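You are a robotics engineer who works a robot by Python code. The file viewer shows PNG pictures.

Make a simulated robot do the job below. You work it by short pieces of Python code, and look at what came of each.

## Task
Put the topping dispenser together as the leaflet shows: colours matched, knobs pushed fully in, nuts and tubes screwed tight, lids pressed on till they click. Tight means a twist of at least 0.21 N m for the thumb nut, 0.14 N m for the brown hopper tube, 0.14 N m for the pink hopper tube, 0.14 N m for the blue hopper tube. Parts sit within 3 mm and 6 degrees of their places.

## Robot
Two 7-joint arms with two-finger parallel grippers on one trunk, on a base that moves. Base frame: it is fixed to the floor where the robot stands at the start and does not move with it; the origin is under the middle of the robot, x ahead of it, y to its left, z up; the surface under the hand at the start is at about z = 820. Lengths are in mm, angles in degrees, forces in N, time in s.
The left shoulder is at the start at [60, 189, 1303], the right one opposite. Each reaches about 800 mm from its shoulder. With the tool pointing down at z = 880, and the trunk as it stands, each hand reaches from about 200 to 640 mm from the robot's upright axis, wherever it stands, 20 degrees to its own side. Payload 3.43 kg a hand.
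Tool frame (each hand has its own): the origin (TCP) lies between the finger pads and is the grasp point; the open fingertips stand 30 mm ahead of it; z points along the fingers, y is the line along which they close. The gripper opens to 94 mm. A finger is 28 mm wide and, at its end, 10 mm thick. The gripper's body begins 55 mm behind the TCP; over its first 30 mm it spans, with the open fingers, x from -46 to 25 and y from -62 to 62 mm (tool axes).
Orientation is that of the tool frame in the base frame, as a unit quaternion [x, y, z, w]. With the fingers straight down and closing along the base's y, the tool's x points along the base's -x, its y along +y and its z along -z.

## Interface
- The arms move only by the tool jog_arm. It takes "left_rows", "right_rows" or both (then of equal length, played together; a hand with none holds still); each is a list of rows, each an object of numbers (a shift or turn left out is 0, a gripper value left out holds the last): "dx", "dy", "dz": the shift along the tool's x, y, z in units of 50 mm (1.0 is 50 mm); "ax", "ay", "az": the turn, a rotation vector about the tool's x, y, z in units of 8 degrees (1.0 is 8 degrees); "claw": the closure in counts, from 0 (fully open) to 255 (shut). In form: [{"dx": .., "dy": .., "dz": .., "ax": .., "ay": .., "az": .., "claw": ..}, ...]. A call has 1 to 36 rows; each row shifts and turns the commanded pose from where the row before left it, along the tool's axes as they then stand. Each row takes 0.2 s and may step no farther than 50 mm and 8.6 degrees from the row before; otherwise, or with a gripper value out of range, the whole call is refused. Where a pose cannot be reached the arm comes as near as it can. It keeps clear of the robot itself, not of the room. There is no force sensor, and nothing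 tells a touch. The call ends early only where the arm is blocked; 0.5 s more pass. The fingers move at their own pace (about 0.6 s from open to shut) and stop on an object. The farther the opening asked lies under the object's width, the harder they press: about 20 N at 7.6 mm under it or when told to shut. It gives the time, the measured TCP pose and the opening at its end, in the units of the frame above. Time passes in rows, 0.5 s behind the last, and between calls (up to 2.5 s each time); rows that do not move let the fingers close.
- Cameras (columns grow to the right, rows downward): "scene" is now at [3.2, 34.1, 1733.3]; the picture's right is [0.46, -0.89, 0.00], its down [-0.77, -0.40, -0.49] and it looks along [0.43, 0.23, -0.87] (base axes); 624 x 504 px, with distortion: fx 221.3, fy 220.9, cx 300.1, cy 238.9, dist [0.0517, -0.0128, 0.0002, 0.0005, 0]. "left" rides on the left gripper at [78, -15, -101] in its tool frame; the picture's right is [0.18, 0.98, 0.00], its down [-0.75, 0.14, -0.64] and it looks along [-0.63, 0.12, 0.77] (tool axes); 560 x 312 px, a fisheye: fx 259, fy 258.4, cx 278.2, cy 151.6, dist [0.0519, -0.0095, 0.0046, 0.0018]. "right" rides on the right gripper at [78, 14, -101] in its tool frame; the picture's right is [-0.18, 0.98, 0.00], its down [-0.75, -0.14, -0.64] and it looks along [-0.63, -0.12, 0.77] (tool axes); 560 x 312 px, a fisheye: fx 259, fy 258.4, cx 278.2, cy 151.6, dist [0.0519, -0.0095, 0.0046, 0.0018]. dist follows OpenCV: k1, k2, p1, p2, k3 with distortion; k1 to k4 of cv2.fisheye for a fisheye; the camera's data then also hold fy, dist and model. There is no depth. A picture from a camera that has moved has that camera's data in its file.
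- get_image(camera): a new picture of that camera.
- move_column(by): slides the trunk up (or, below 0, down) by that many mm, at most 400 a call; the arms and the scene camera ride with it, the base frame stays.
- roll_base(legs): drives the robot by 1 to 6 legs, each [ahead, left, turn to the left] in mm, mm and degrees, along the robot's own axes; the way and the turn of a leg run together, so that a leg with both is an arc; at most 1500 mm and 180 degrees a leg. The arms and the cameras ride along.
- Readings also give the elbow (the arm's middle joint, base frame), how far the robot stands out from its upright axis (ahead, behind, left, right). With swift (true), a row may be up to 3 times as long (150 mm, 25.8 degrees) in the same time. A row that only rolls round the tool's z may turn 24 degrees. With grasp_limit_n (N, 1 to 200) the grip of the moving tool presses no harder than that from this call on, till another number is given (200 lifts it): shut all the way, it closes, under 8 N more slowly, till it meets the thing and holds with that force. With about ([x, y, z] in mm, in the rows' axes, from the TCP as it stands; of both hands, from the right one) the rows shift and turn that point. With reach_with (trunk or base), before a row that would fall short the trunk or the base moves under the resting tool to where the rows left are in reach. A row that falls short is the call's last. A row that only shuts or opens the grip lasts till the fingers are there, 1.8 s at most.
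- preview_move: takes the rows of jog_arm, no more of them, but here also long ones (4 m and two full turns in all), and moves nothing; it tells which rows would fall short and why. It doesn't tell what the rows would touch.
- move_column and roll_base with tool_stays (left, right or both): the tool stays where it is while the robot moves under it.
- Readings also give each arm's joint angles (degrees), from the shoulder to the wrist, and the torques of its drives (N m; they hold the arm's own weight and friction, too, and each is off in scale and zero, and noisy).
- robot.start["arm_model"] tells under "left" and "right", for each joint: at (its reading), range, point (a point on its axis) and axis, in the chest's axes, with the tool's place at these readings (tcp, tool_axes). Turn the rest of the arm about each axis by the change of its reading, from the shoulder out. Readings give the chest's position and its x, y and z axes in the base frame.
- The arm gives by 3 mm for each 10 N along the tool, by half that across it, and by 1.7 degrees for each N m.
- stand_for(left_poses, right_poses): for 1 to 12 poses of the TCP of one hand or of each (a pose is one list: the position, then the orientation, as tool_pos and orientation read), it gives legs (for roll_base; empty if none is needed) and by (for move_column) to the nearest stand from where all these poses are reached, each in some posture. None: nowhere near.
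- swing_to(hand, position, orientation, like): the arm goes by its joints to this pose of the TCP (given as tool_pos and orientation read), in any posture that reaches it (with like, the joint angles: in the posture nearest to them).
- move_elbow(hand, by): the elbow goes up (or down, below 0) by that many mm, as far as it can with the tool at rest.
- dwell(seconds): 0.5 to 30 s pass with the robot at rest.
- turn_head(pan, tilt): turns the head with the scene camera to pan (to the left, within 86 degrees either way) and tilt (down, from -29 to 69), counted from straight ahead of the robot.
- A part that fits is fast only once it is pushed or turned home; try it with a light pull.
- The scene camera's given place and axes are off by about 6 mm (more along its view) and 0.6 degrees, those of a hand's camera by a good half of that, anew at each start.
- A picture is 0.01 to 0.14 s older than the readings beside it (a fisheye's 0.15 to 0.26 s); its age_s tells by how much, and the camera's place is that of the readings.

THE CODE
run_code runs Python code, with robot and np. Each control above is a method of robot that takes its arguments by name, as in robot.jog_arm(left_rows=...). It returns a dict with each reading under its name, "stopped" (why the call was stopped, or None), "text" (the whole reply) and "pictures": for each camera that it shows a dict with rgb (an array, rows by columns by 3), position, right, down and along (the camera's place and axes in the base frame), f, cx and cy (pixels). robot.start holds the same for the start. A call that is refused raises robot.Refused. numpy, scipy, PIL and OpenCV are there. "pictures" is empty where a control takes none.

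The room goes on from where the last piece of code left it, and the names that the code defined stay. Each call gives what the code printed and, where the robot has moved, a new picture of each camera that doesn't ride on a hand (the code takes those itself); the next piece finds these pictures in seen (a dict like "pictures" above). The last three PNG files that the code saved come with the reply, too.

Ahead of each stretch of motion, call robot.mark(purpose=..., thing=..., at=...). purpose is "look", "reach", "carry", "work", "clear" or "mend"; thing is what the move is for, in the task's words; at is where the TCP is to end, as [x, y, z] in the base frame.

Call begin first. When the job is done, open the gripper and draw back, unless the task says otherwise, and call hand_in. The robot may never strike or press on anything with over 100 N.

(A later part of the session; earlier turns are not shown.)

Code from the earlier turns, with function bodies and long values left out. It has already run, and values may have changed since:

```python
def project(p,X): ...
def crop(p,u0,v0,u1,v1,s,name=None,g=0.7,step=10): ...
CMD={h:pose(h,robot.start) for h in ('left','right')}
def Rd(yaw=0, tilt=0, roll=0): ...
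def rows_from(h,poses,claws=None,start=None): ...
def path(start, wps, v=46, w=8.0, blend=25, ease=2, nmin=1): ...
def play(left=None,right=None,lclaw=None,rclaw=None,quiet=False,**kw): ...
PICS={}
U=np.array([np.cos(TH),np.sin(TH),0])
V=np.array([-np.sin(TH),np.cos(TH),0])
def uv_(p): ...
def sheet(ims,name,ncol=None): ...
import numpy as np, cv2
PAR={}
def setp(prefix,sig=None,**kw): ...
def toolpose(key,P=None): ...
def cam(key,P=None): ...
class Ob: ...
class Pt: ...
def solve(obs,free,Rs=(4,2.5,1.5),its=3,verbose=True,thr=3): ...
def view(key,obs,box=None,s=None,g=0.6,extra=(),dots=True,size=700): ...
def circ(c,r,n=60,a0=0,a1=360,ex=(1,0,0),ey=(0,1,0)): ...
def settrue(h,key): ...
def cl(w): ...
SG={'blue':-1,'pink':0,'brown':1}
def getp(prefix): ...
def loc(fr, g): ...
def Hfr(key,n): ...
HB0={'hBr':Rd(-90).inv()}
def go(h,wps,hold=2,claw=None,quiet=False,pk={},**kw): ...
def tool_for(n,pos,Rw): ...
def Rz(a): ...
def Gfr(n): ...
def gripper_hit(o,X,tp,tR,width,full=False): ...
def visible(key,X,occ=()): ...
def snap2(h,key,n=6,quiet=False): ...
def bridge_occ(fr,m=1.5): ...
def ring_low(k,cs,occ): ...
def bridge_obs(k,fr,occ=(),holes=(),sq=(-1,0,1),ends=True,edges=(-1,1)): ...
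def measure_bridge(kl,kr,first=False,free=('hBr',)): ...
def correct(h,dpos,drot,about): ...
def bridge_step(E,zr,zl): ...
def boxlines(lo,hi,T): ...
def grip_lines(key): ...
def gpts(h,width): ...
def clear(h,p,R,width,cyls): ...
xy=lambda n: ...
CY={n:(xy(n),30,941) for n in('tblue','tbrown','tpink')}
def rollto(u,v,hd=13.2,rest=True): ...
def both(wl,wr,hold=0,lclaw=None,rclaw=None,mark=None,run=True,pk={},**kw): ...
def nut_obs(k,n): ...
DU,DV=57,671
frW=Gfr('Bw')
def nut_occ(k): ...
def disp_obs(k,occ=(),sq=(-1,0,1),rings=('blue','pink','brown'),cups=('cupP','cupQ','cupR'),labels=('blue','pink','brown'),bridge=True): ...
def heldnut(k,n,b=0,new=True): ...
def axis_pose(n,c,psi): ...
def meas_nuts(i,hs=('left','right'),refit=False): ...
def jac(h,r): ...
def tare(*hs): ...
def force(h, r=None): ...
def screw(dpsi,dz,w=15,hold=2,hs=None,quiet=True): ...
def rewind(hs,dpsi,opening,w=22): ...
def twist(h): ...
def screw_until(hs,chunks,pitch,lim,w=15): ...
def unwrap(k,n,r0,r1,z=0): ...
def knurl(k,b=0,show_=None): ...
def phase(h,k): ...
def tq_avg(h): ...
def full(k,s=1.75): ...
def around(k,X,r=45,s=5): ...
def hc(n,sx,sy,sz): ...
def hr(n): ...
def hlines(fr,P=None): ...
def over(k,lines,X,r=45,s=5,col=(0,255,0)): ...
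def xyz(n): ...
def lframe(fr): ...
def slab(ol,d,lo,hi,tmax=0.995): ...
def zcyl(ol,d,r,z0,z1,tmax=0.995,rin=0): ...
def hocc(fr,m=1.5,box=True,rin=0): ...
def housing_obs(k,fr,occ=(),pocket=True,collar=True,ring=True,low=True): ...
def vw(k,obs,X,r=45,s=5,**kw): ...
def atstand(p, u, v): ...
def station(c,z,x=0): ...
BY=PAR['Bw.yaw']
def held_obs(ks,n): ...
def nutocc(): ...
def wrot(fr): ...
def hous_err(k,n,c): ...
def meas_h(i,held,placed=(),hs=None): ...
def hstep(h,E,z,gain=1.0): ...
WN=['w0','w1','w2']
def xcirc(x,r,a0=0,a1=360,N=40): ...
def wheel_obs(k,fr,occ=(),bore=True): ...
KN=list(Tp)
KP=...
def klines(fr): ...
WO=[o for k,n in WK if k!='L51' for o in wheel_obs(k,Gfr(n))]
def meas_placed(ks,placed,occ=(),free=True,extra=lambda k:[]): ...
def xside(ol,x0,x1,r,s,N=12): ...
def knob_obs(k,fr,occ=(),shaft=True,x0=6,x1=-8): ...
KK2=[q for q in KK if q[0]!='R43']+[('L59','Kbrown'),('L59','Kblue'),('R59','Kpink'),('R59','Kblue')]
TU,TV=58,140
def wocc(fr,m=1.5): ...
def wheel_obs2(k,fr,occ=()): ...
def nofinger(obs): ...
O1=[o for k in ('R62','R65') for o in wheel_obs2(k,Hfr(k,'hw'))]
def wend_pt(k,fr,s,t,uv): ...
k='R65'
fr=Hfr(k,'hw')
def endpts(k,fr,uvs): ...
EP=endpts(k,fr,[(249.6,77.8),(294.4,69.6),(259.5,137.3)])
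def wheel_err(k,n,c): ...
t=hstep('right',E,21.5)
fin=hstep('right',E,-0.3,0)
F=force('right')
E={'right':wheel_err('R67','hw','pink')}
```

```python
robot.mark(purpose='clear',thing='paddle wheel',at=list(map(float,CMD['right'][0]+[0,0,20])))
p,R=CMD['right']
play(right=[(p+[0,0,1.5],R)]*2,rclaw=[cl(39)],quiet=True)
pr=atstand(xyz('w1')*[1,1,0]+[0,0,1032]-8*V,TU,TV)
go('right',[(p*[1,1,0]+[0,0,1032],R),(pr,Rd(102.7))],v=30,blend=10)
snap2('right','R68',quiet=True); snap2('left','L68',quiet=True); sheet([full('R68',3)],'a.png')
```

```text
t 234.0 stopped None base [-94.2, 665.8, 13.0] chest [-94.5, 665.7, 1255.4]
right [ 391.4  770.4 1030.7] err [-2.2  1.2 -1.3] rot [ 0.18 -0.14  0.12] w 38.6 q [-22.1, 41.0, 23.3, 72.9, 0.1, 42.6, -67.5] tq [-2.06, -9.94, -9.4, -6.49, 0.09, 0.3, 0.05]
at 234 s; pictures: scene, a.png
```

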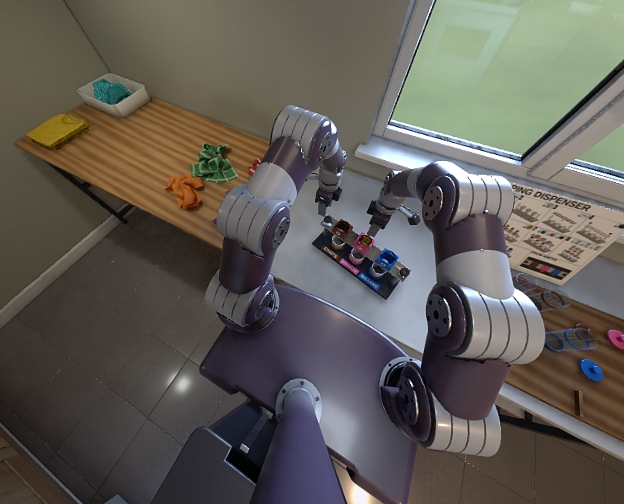

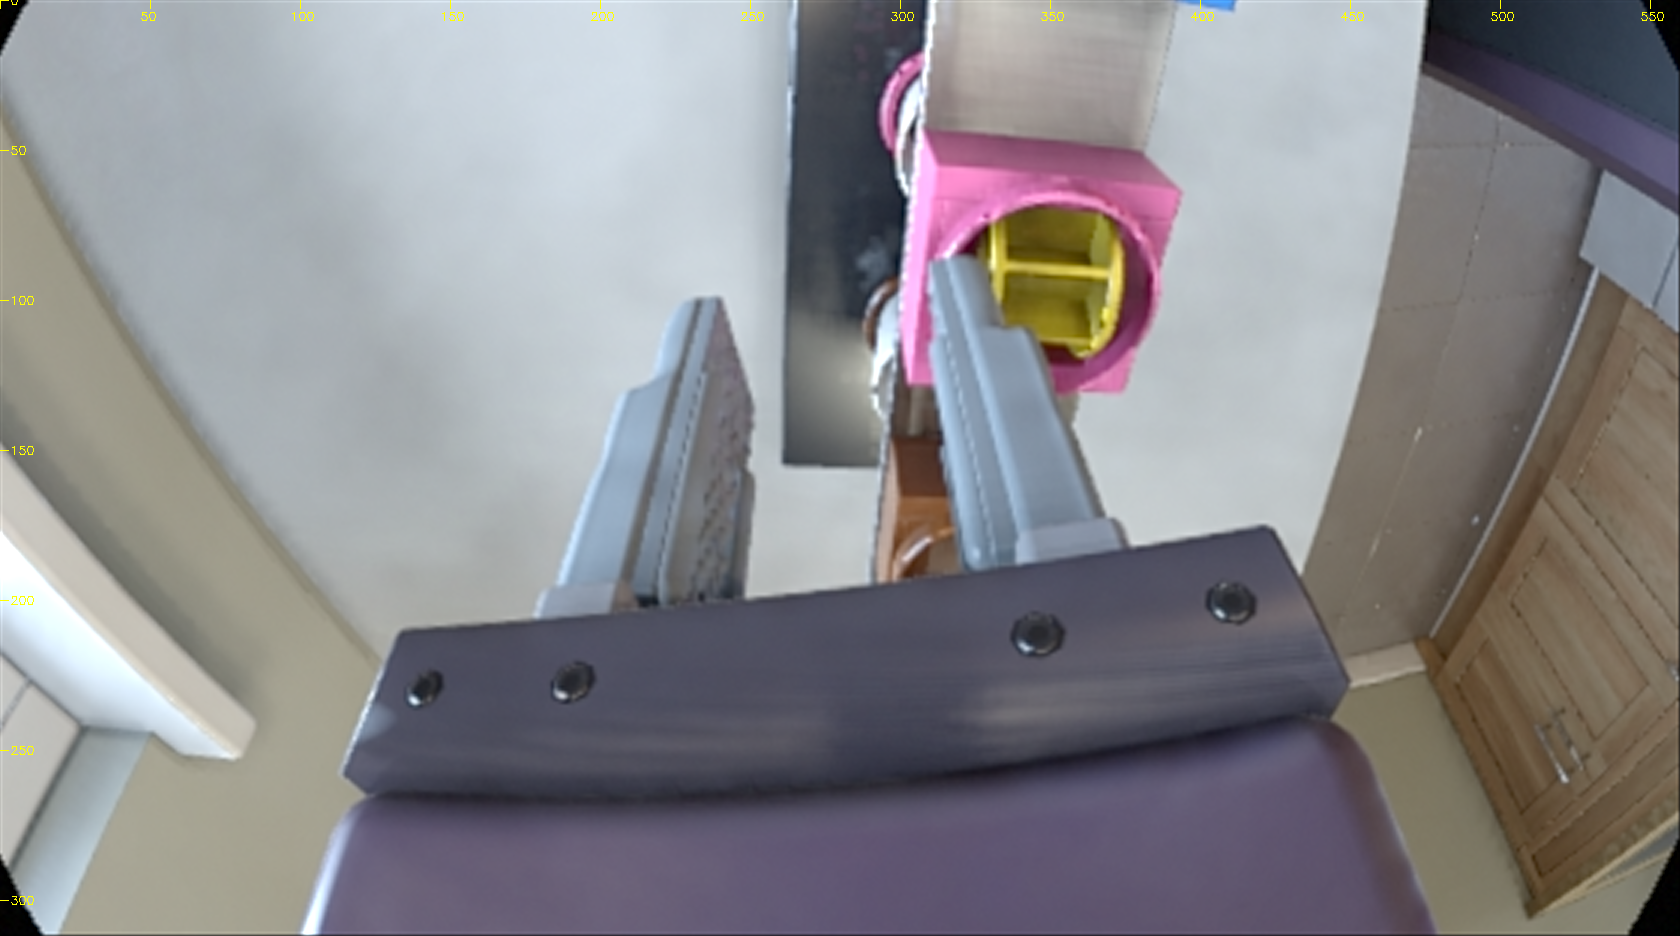

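```python
meas_placed(['R68'],['pink','brown'],free=False)
def inner_lines(c,z=-8.5):
    fr=lambda P,X:Gfr('W'+c)(P,np.array(X,float)+[0,0,z]); P=PAR
    return [fr(P,xcirc(s*x,P['Wm.r'],0,180)) for s in(-1,1) for x in (P['Wm.hl'],P['Wm.hl']-2.5)]
def collar_lines(c,z=7.1,r=(24.8,27)): return [Gfr('W'+c)(PAR,circ([0,0,z],q)) for q in r]
sheet([over('R68',inner_lines('pink')+collar_lines('pink'),xyz('Wpink'),55,8),over('R68',collar_lines('pink',9,(24.5,26.5)),xyz('Wpink'),55,8)],'b.png')
robot.mark(purpose='reach',thing='paddle wheels',at=list(map(float,xyz('w1')+[0,0,39.5])))
rollto(TU,TV); snap2('left','L69'); snap2('right','R69'); sheet([full('L69'),full('R69')],'a.png')
```

```text
pink off hole [ 0.71  1.47 27.7 ] yaw -0.11
brown off hole [-0.75  0.54 27.89] yaw -0.66
R68 true-cmd [-1.16  1.53 -1.9 ]
at [ 59. 670.] heading 13.33
t 238.1 stopped None base [24.5, 150.5, 13.3] chest [26.5, 149.8, 1253.9]
left [ 471.3  438.6 1033. ] err [0. 0. 0.] rot [0. 0. 0.] w 40.3 q [-1.0, 33.8, 28.4, 79.8, 0.2, 37.9, -89.6] tq [-0.16, -12.81, -9.4, -4.3, 0.02, -0.05, 0.11]
right [ 513.6  253.3 1032.4] err [0. 0. 0.] rot [0. 0. 0.] w 38.6 q [-22.1, 41.1, 23.1, 72.7, -0.2, 42.9, -67.2] tq [-1.74, -10.39, -9.47, -6.21, 0.22, 0.14, 0.01]
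at [ 58. 140.] heading 13.3
L69 tool-cmd [0. 0. 0.] camtcp-cmd [ 1.2 -0.2 -2. ]
R69 tool-cmd [0. 0. 0.] camtcp-cmd [ 0.8  0.2 -0.6]
at 238 s; pictures: scene, b.png, a.png
```

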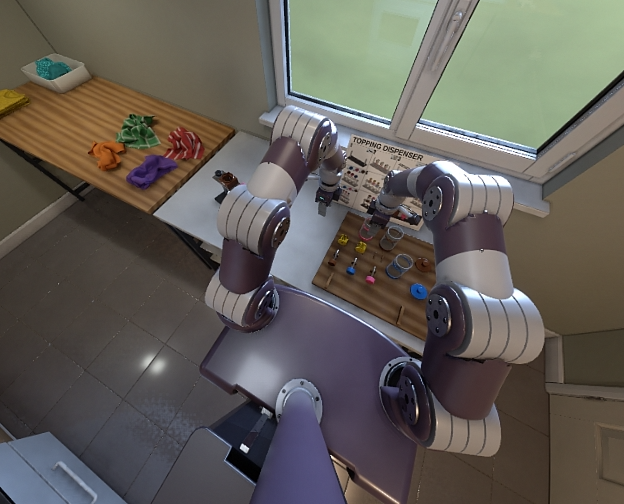

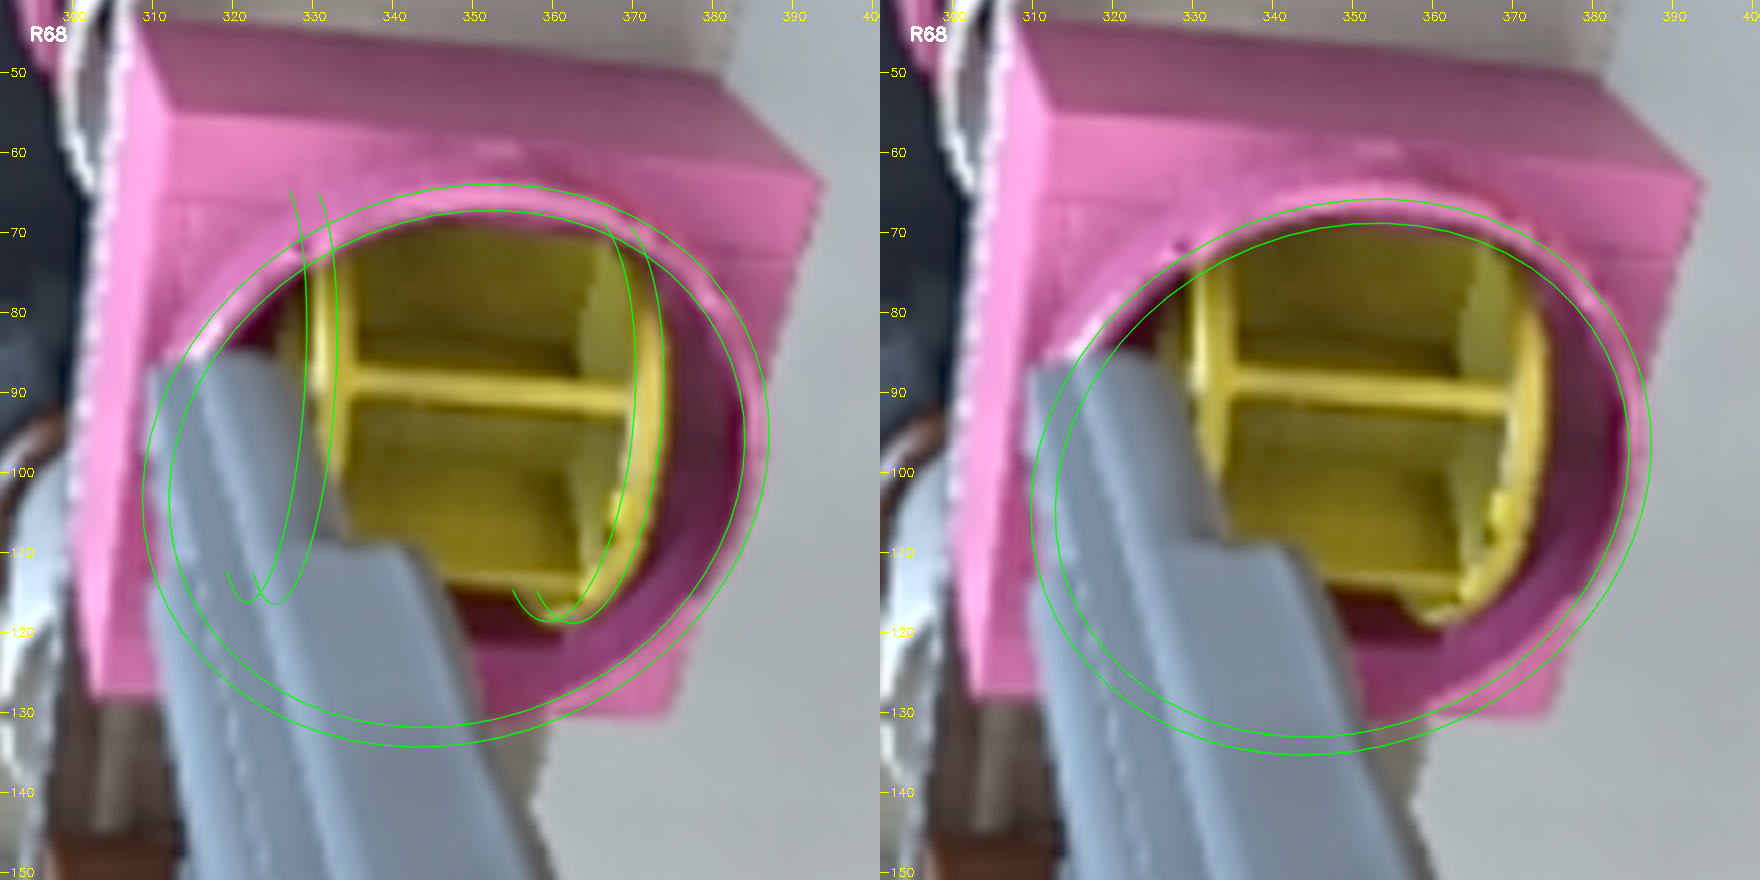

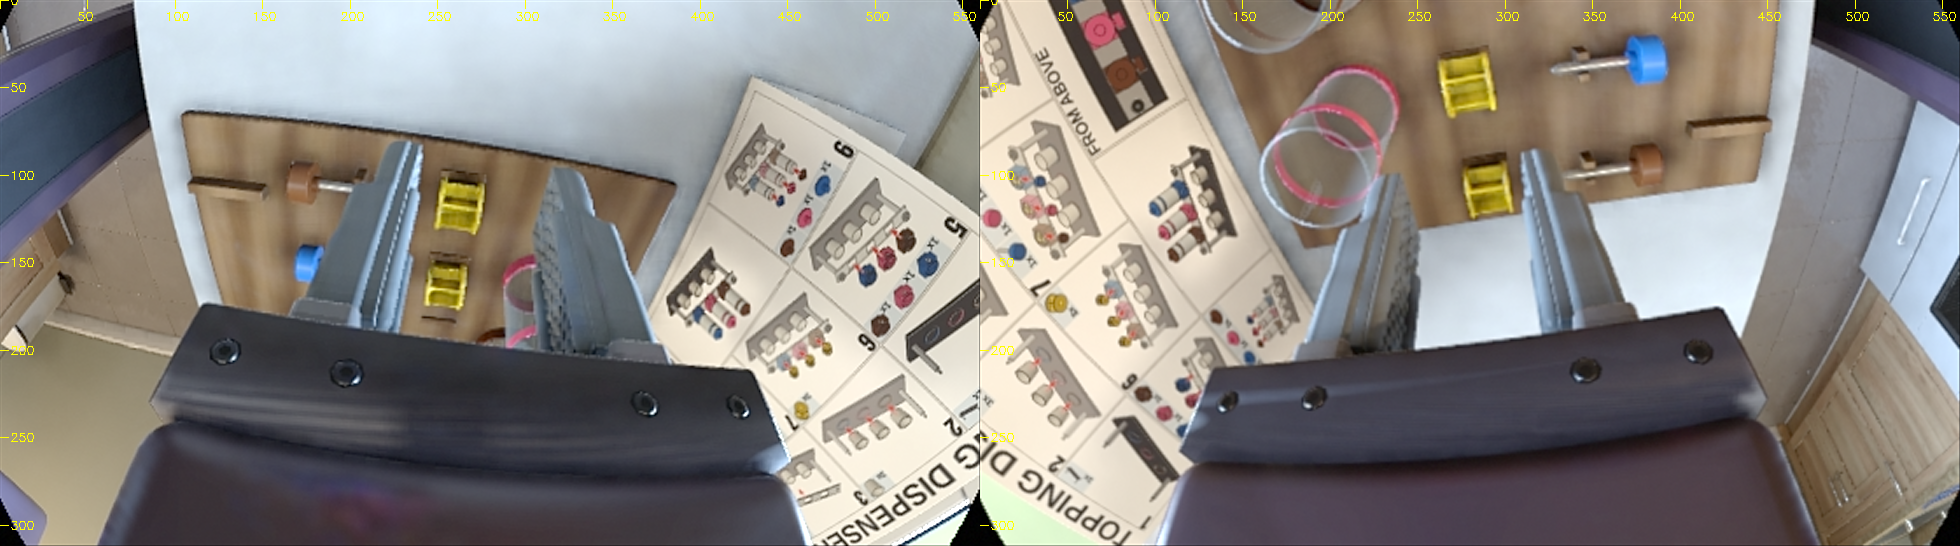

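```python
setp('Wm',r=(18.8,0.1),hl=(15.25,0.1)); setp('Km',rs=(2.7,0.3))
def tray_obs(k,ws=(),ks=()): return [o for n in ws for o in wheel_obs2(k,Gfr(n))]+[o for n in ks for o in knob_obs(k,Gfr(n),shaft=False)]
A=tray_obs('R69',('w1','w2'),('Kblue','Kbrown'))+tray_obs('L69',('w1','w2'),('Kbrown',))
solve(A,['R69','L69'],Rs=(4,3,2),verbose=False)
B=tray_obs('R60',('w0','w1'),('Kpink','Kblue'))+tray_obs('L60',('w2',),('Kbrown','Kblue'))+housing_obs('L60',Gfr('Hpink'))+tray_obs('L59',('w2','w1'),('Kbrown','Kblue'))+tray_obs('R59',('w0','w1','w2'),('Kpink','Kblue'))+housing_obs('L59',Gfr('Hpink'))
KO=[o for k,n in KK2 for o in knob_obs(k,Gfr(n),shaft=False)]
solve(A+B+WO+KO+KP,['R69','L69','R60','L60','R59','L59']+WN+KN,Rs=(2,1.5))
settrue('right','R69'); settrue('left','L69')
gw=xyz('w1')*[1,1,0]+[0,0,888.2]; Rw=Rd(102.7)
robot.mark(purpose='reach',thing='paddle wheel',at=list(map(float,gw)))
go('right',[(gw+[0,0,80],Rw),(gw+[0,0,12],Rw)],v=38)
snap2('right','R70'); A=tray_obs('R70',('w1','w2'),('Kblue','Kbrown')); solve(A,['R70'],Rs=(4,3,2)); print(toolpose('R70')[0]-gw)
sheet([view('R70',A,(120,0,540,200),4)],'a.png',1)
```

```text
R69 x=0.00(0.24) y=-0.10(0.30) z=0.75(0.39) a=-0.01(0.07) b=0.02(0.07) c=-0.01(0.06)
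L69 x=-1.38(0.28) y=1.91(0.41) z=0.10(0.50) a=0.05(0.07) b=0.06(0.07) c=-0.01(0.06)
R60 x=1.48(0.12) y=-0.69(0.17) z=1.41(0.21) a=-0.03(0.07) b=0.02(0.07) c=-0.02(0.05)
L60 x=0.09(0.06) y=1.70(0.08) z=-0.84(0.13) a=-0.13(0.06) b=0.17(0.05) c=-0.04(0.03)
R59 x=1.65(0.24) y=-1.34(0.27) z=1.64(0.34) a=-0.05(0.07) b=0.01(0.06) c=0.05(0.05)
L59 x=0.41(0.22) y=0.78(0.20) z=0.86(0.25) a=0.01(0.06) b=0.01(0.06) c=-0.05(0.04)
w0 x=530.47(0.10) y=183.14(0.13) z=848.61(0.16) yaw=12.24(0.22) a=0.00(0.01) b=-0.00(0.01)
w1 x=511.96(0.08) y=261.04(0.12) z=849.42(0.14) yaw=13.13(0.21) a=0.00(0.01) b=-0.00(0.01)
w2 x=492.97(0.07) y=338.32(0.13) z=847.28(0.17) yaw=12.78(0.23) a=0.00(0.01) b=-0.00(0.01)
Kpink x=423.47(0.08) y=157.92(0.09) z=846.42(0.12) yaw=13.17(0.31) a=-0.00(0.01) b=-0.02(0.32)
Kblue x=405.39(0.08) y=236.21(0.09) z=845.94(0.11) yaw=12.90(0.30) a=0.00(0.01) b=-0.15(0.32)
Kbrown x=387.25(0.10) y=314.05(0.13) z=845.06(0.15) yaw=11.81(0.45) a=-0.00(0.01) b=1.56(0.45)
settrue right [ 0.42 -0.01  0.46] [-0.07  0.03 -0.06]
settrue left [-0.76  1.8  -0.93] [ 0.07  0.05 -0.02]
t 239.7 stopped None base [24.5, 150.5, 13.3] chest [26.5, 150.0, 1253.9]
right [510.3 261.4 897.6] err [-1.7  0.4 -2.6] rot [-0.   -0.    0.12] w 38.6 q [-23.1, 60.0, 25.1, 61.8, -0.2, 33.0, -66.2] tq [-2.18, -11.66, -8.46, -5.06, 0.16, 0.14, 0.01]
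R70 tool-cmd [-1.7  0.4 -2.6] camtcp-cmd [-0.4 -0.1 -2.2]
R70 x=0.17(0.08) y=0.54(0.13) z=1.16(0.18) a=-0.06(0.07) b=-0.03(0.06) c=0.04(0.05)
[-0.85  0.66 10.75]
at 240 s; pictures: scene, a.png
```

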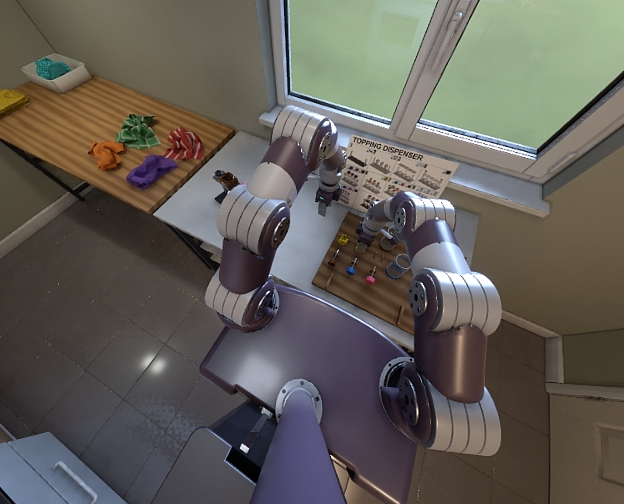

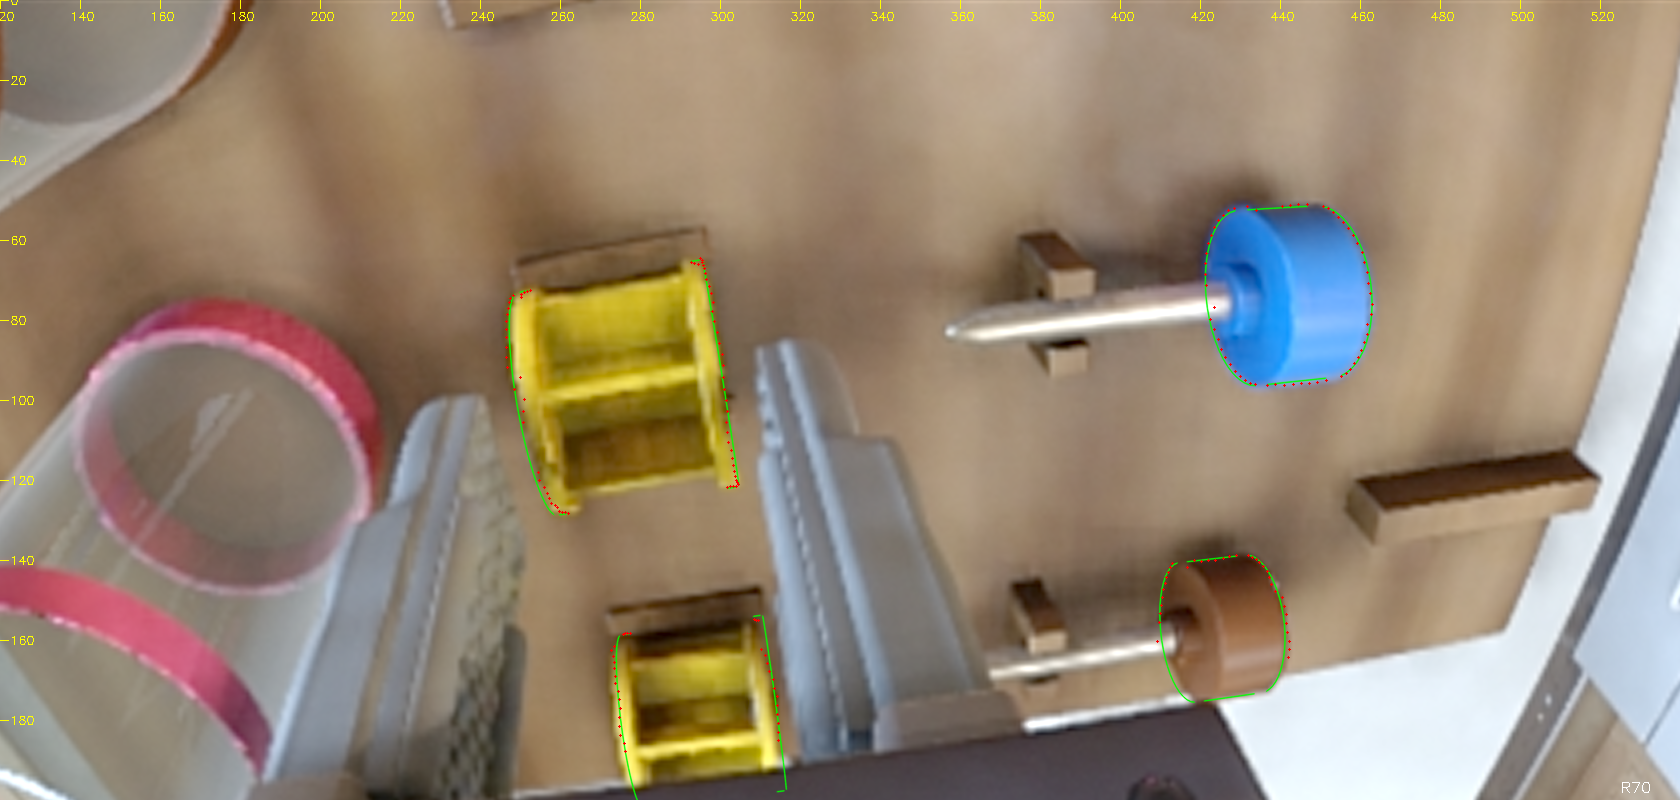

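```python
settrue('right','R70')
go('right',[(gw,Rw)],v=7,ease=0,hold=1,quiet=True); r=play(right=[CMD['right']],rclaw=[255]); snap2('right','R71')
pr=atstand(station('blue',1055),DU,DV)
b=path(CMD['right'],[(gw*[1,1,0]+[0,0,1030]-8*U,Rw),(pr,Rd(BY+90))],v=40,blend=30)
g2=xyz('w2')*[1,1,0]+[0,0,888]; R2=Rd(12.7-90)
a=[CMD['left']]*4+path(CMD['left'],[(g2+[0,0,75],R2),(g2+[0,0,12],R2)],v=36,blend=30)
n=max(len(a),len(b))+2; a+=[a[-1]]*(n-len(a)); b+=[b[-1]]*(n-len(b))
for x,y in zip(a,b): print(uv_(x[0]),round(x[0][2]),uv_(y[0]),round(y[0][2]),round(np.linalg.norm((x[0]-y[0])[:2])),clear('left',*x,40,CY)['tpink'])
t=robot.preview_move(left_rows=rows_from('left',a),right_rows=rows_from('right',b))['text']; print(t)
if 'every row' in t and 28<r['right_gripper_width']<32:
    robot.mark(purpose='reach',thing='paddle wheel',at=list(map(float,g2)))
    play(left=a,right=b)
    snap2('left','L72'); snap2('right','R72'); A=tray_obs('L72',('w2',),('Kblue','Kbrown','Kpink')); solve(A,['L72'],Rs=(4,3,2)); print(toolpose('L72')[0]-g2)
    sheet([view('L72',A,(40,0,460,200),4)],'a.png',1)
```

```text
settrue right [-0.85  0.66 -1.25] [-0.15 -0.12  0.15]
t 241.0 stopped None base [24.5, 150.5, 13.3] chest [26.7, 150.0, 1253.8]
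right [512.1 260.5 887.3] err [ 0.1 -0.5 -0.9] rot [0.29 0.36 0.05] w 29.3 q [-22.7, 62.0, 24.8, 60.4, 0.7, 32.7, -67.4] tq [-1.73, -11.7, -8.66, -4.93, 0.21, 0.12, 0.03]
R71 tool-cmd [ 0.1 -0.5 -0.9] camtcp-cmd [-0.   0.1 -1.3]
[559. 321.] 1032 [557. 137.] 900 184 156.2
[559. 321.] 1032 [556. 137.] 924 184 156.2
[559. 321.] 1032 [554. 137.] 961 184 156.2
[559. 321.] 1032 [552. 137.] 997 184 156.2
[559. 313.] 1026 [545. 130.] 1026 183 146.3
[558. 295.] 1015 [529. 105.] 1039 192 126.8
[558. 269.] 997 [510.  75.] 1047 199 98.4
[558. 243.] 980 [497.  56.] 1052 197 72.2
[557. 223.] 959 [490.  46.] 1055 189 53.1
[557. 217.] 931 [490.  46.] 1055 184 46.1
[557. 217.] 910 [490.  46.] 1055 184 38.9
[557. 217.] 900 [490.  46.] 1055 184 33.3
[557. 217.] 900 [490.  46.] 1055 184 33.3
[557. 217.] 900 [490.  46.] 1055 184 33.3
every row is in reach
t 243.9 stopped None base [24.5, 150.5, 13.3] chest [26.1, 148.8, 1255.1]
left [491.8 336.9 899.8] err [-1.2 -1.4 -0.2] rot [-0.09  0.07  0.12] w 40.3 q [-14.5, 54.9, 29.8, 66.5, 0.2, 28.8, -76.2] tq [0.12, -14.86, -8.82, -3.57, 0.01, -0.14, 0.05]
right [ 464.9  154.2 1055.1] err [-1.8 -2.3  0.1] rot [ 0.    0.   -0.13] w 29.4 q [-14.3, 21.5, 31.7, 94.0, 0.0, 32.7, -62.0] tq [-2.04, -7.23, -8.67, -5.92, 0.21, 0.25, 0.05]
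L72 tool-cmd [-1.2 -1.4 -0.2] camtcp-cmd [ 0.9 -1.6  0.4]
R72 tool-cmd [-1.8 -2.3  0.1] camtcp-cmd [ 1.1 -0.4 -0.8]
L72 x=-0.88(0.08) y=0.47(0.15) z=-0.30(0.18) a=-0.04(0.06) b=-0.02(0.06) c=0.08(0.05)
[-1.   -1.02 11.79]
at 244 s; pictures: scene, a.png
```

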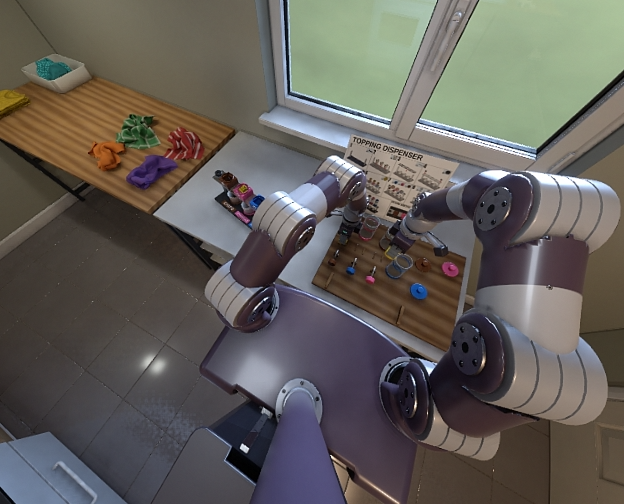

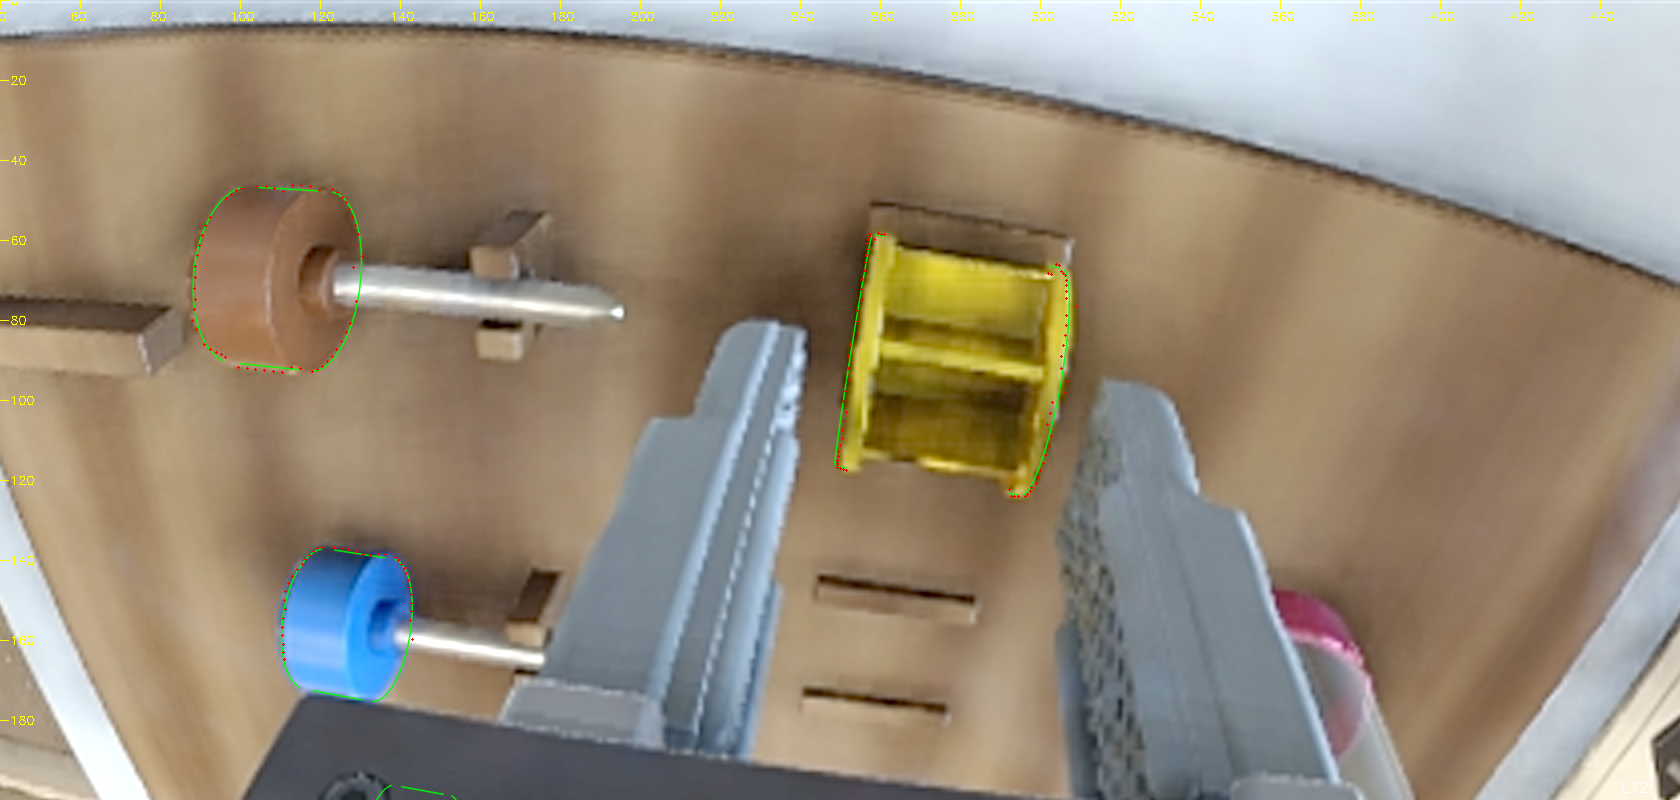

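```python
settrue('left','L72')
go('left',[(g2,R2)],v=7,ease=0,hold=1,quiet=True); r=play(left=[CMD['left']],lclaw=[255]); snap2('left','L73')
pl=atstand(station('brown',1056),DU,DV)
if 28<r['left_gripper_width']<32:
    robot.mark(purpose='carry',thing='paddle wheels',at=list(map(float,station('brown',1017))))
    r=go('left',[(g2+[0,0,60],R2),(pl,Rd(BY-90))],v=42,blend=30,hold=0)
    if not r['stopped']:
        rollto(DU,DV); snap2('left','L74'); snap2('right','R74')
        sheet([full('L74'),full('R74')],'a.png')
```

```text
settrue left [-1.   -1.02 -0.21] [-0.13  0.05  0.24]
t 245.4 stopped None base [24.5, 150.5, 13.3] chest [26.1, 148.8, 1255.0]
left [494.1 337.8 888.4] err [ 1.1 -0.5  0.4] rot [ 0.18 -0.14 -0.36] w 30.0 q [-14.5, 56.9, 29.7, 65.1, -0.4, 28.0, -76.1] tq [-0.12, -14.22, -8.88, -3.71, 0.01, -0.08, 0.05]
L73 tool-cmd [ 1.1 -0.5  0.4] camtcp-cmd [ 2.3 -1.8  1. ]
t 247.3 stopped None base [24.5, 150.5, 13.3] chest [25.8, 148.9, 1255.0]
left [ 466.5  345.2 1056.4] err [-1.  -1.   0.4] rot [-0.   -0.16 -0.38] w 30.0 q [-13.3, 28.7, 28.7, 83.6, 0.0, 38.7, -90.7] tq [-0.47, -12.24, -9.58, -4.29, -0.02, -0.01, 0.1]
at [ 57. 140.] heading 13.3
t 251.0 stopped None base [-102.7, 666.3, 13.2] chest [-98.3, 667.0, 1253.6]
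left [ 343.2  865.6 1056.5] err [0. 0. 0.] rot [0. 0. 0.] w 30.0 q [-13.4, 28.7, 28.7, 83.5, 0.0, 38.7, -90.6] tq [-0.12, -11.94, -9.49, -4.52, -0.06, -0.04, 0.11]
right [ 343.3  674.6 1056.2] err [0. 0. 0.] rot [0. 0. 0.] w 29.4 q [-14.2, 21.6, 31.6, 93.9, 0.0, 32.7, -62.1] tq [-1.88, -7.34, -8.62, -5.31, 0.24, 0.19, 0.0]
at [ 54. 672.] heading 13.55
L74 tool-cmd [0. 0. 0.] camtcp-cmd [ 1.6 -1.3 -0.5]
R74 tool-cmd [0. 0. 0.] camtcp-cmd [ 0.4  1.1 -0.1]
at 251 s; pictures: scene, a.png
```

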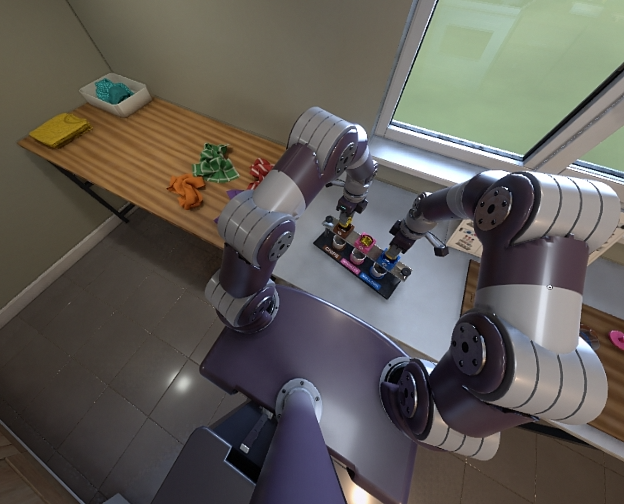

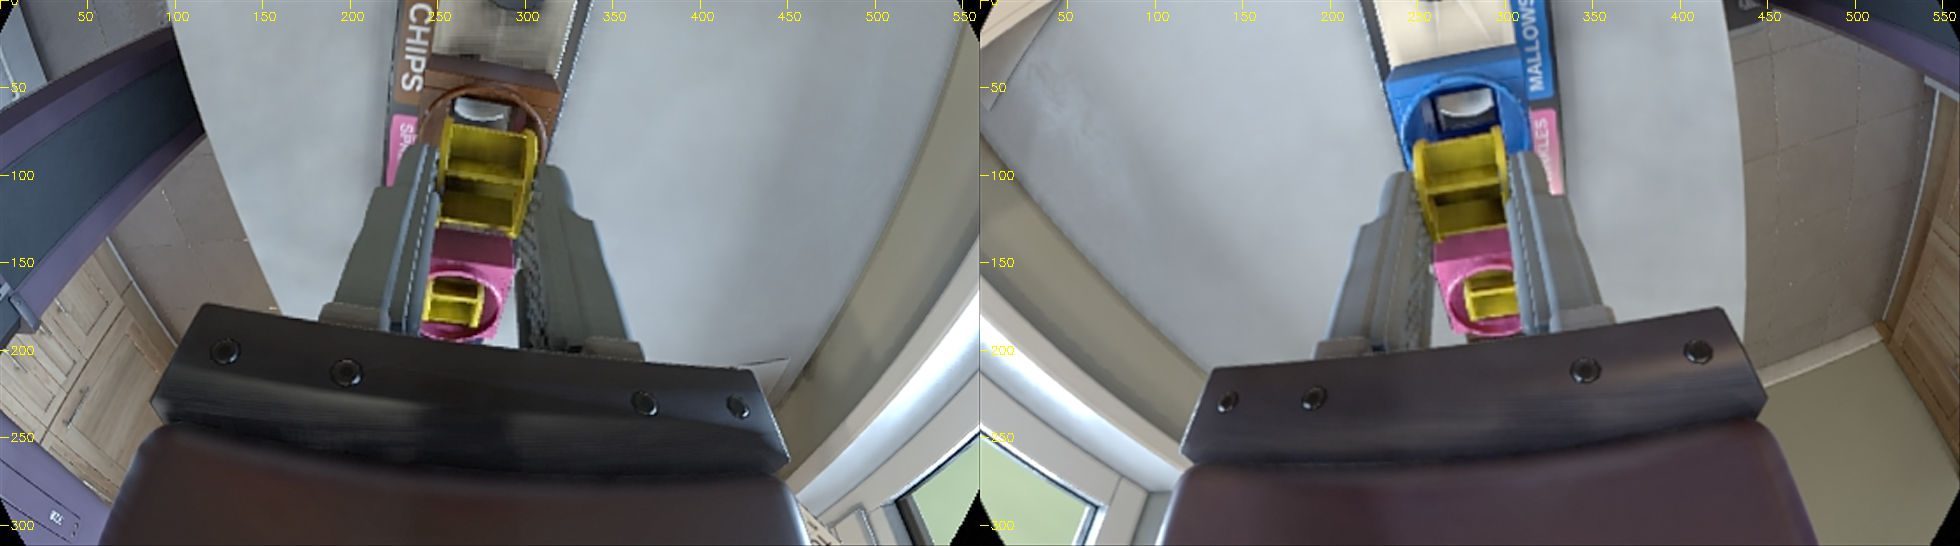

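```python
HB0['hwl']=Rd(-90).inv(); HB0['hwr']=Rd(90).inv()
setp('hwl',x=(0,2),y=(0.3,1),z=(39.2,0.7),a=(0,0.3),b=(0,0.01),c=(0,0.3)); setp('hwr',x=(0,2),y=(-0.4,1),z=(39.0,0.7),a=(0,0.3),b=(0,0.01),c=(0,0.3))
def rawvis(obs):
    return obs
O1=[o for k in ('L73','L74') for o in wheel_obs2(k,Hfr(k,'hwl'))]+[o for k in ('R71','R72','R74') for o in wheel_obs2(k,Hfr(k,'hwr'))]
solve(O1,['hwl','hwr'],Rs=(3,2,1.5))
def meas_w(i,held,keep=()):
    ks=[h[0].upper()+str(i) for h in held]
    for h,k in zip(held,ks):
        if k not in PICS: snap2(h,k,quiet=True)
    A=[]; placed=['brown','pink','blue']
    for h,k in zip(held,ks):
        occ=[wocc(Hfr(k,'hw'+h[0]),2)]
        O=disp_obs(k,nutocc()+occ+[hocc(Gfr('W'+c),3) for c in placed])
        for c in placed: O+=housing_obs(k,Gfr('W'+c),occ=occ+[hocc(Gfr('W'+c2),2) for c2 in placed if c2!=c],pocket=(c==held[h]))
        solve(O,[k],Rs=(4,3),verbose=False); PICS[k]['obs']=O; A+=O
    solve(A+[o for k in keep for o in PICS[k]['obs']],ks+(list(keep)+['W'+c for c in placed] if keep else []),Rs=(2,1.5),verbose=False)
    for c in placed:
        O,M=lframe(frW); print(c,'off hole',np.round(M@(xyz('W'+c)-O)-[0,SG[c]*PAR['Bm.pitch'],0],2),'yaw',round(PAR['W'+c+'.yaw']-BY,2))
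    E={h:wheel_err(k,'hw'+h[0],held[h]) for h,k in zip(held,ks)}
    sheet([view(k,PICS[k]['obs']+wheel_obs2(k,Hfr(k,'hw'+h[0])),(215,15,340,150),7.5) for h,k in zip(held,ks)],'a.png'); return E
HELD={'left':'brown','right':'blue'}
E=meas_w(74,HELD,keep=('L58','R58','R65','R68'))
sheet([view(k,O1,(230,55,320,145),6) for k in ['L73','L74','R71','R72','R74']],'b.png',3)
```

```text
hwl x=0.91(0.21) y=0.24(0.11) z=38.62(0.41) a=-0.01(0.28) b=-0.00(0.01) c=-0.08(0.27)
hwr x=-0.66(0.22) y=-0.08(0.11) z=40.02(0.44) a=0.16(0.28) b=-0.00(0.01) c=-0.09(0.26)
brown off hole [-0.25  0.09 27.71] yaw -0.41
pink off hole [ 0.72  0.71 27.89] yaw 0.02
blue off hole [-0.12 -0.52 27.43] yaw 0.39
L74 brown wheel centre in housing [-0.85  1.71 38.08] rot [ 0.   -0.23  0.55] true-cmd [ 0.59 -1.21 -3.77]
R74 blue wheel centre in housing [-0.4   4.18 38.79] rot [ 0.   -0.41 -0.32] true-cmd [ 0.14  1.31 -1.5 ]
at 251 s; pictures: a.png, b.png
```

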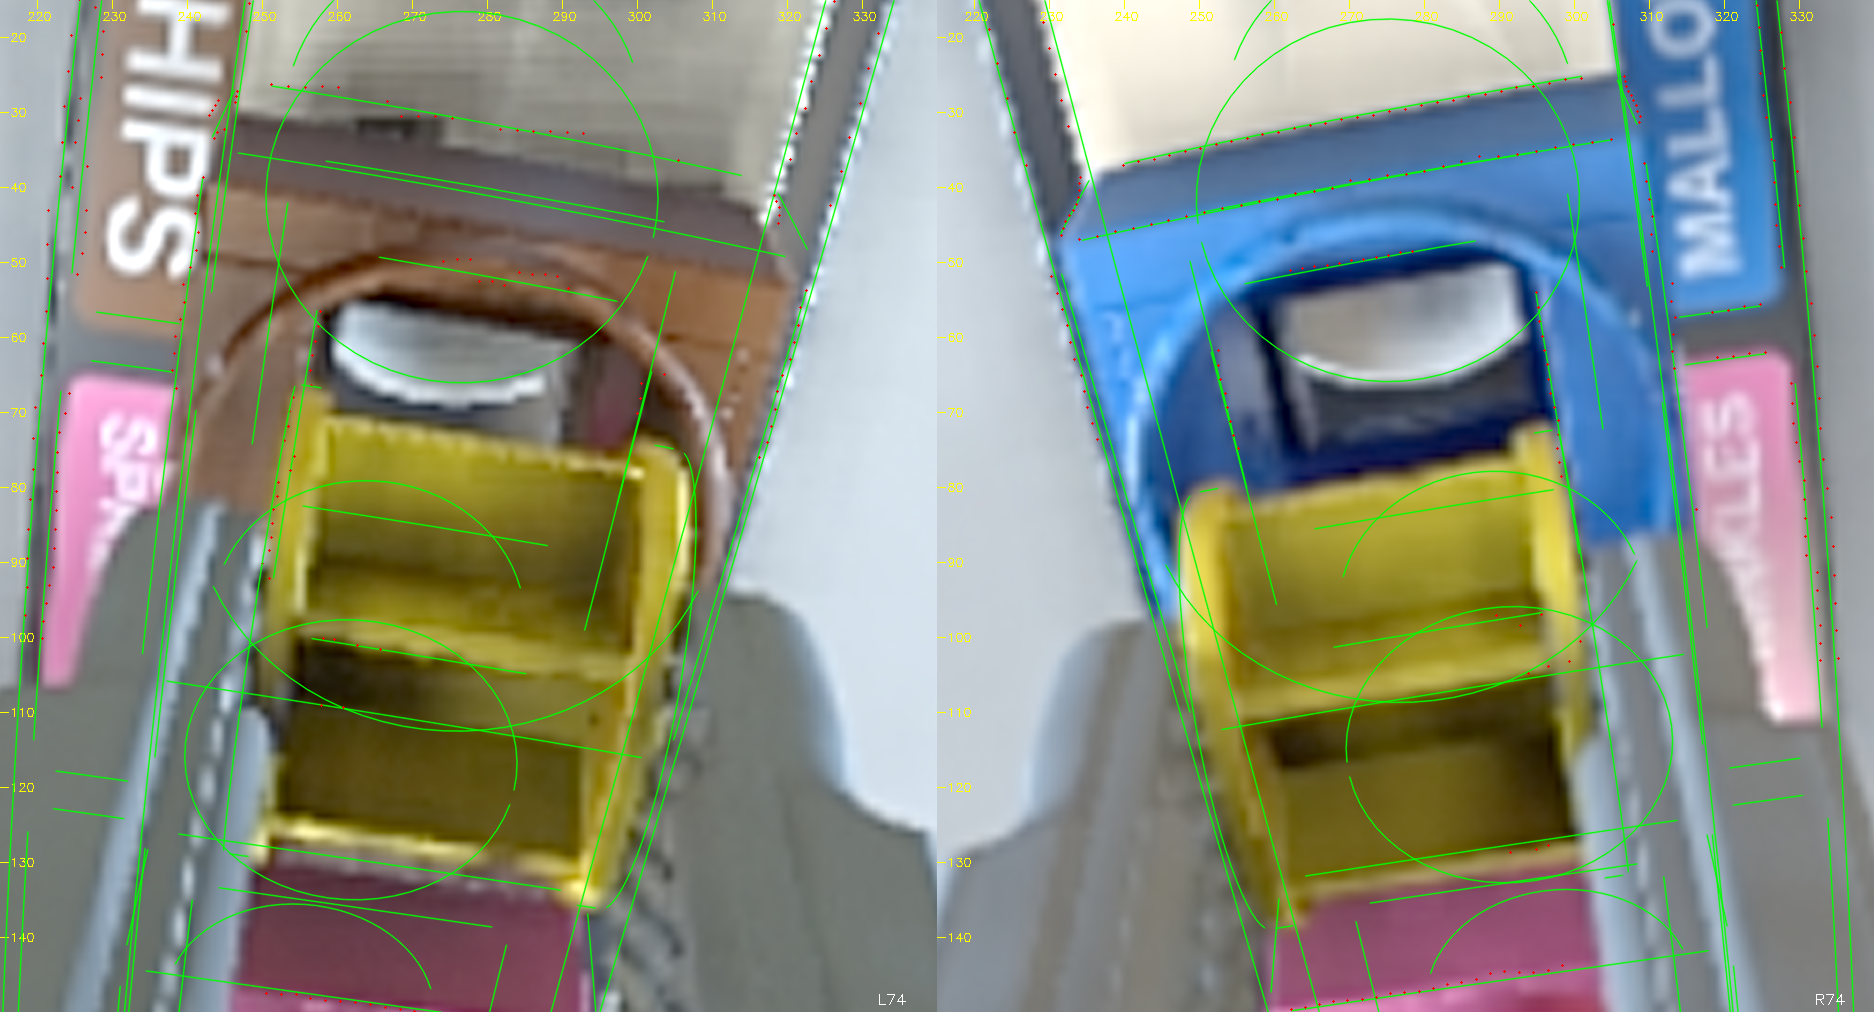

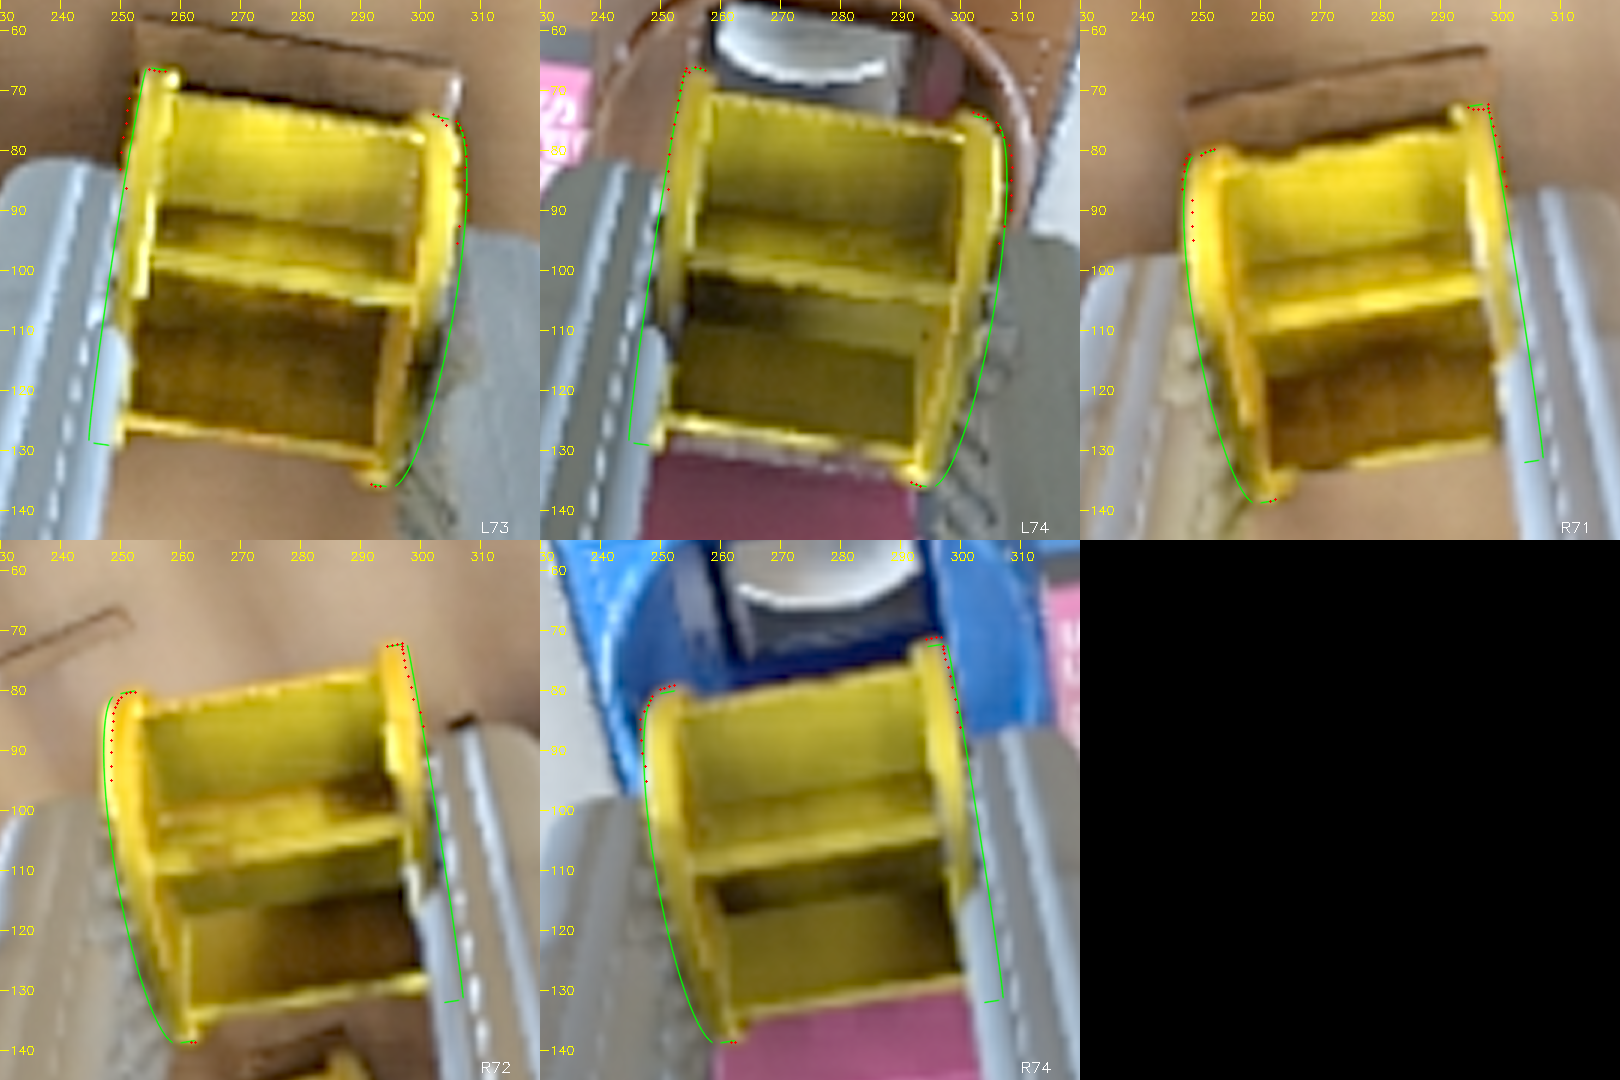

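```python
print(getp('L74'))
for a in 'xyzabc': PAR['L74.'+a]=0
PAR['L74.y']=2.5
c=cam('L74')['position']; PAR['L74.y']=0; print(c-cam('L74')['position']); PAR['L74.y']=2.5
E=meas_w(74,HELD,keep=('L58','R58','R65','R68')); print(getp('L74'))
```

```text
x=-0.23 y=-0.54 z=-3.52 a=-0.01 b=-0.11 c=0.10
[0.  2.5 0. ]
brown off hole [-0.29 -0.02 27.81] yaw -0.39
pink off hole [ 0.71  1.18 27.41] yaw 0.07
blue off hole [-0.13 -0.51 27.41] yaw 0.39
L74 brown wheel centre in housing [-0.86  4.93 39.63] rot [ 0.   -0.29  0.47] true-cmd [ 0.53  1.86 -2.11]
R74 blue wheel centre in housing [-0.39  4.16 38.88] rot [ 0.   -0.42 -0.31] true-cmd [ 0.14  1.3  -1.42]
x=-0.28 y=2.54 z=-1.86 a=0.05 b=-0.17 c=0.05
at 251 s; pictures: a.png
```

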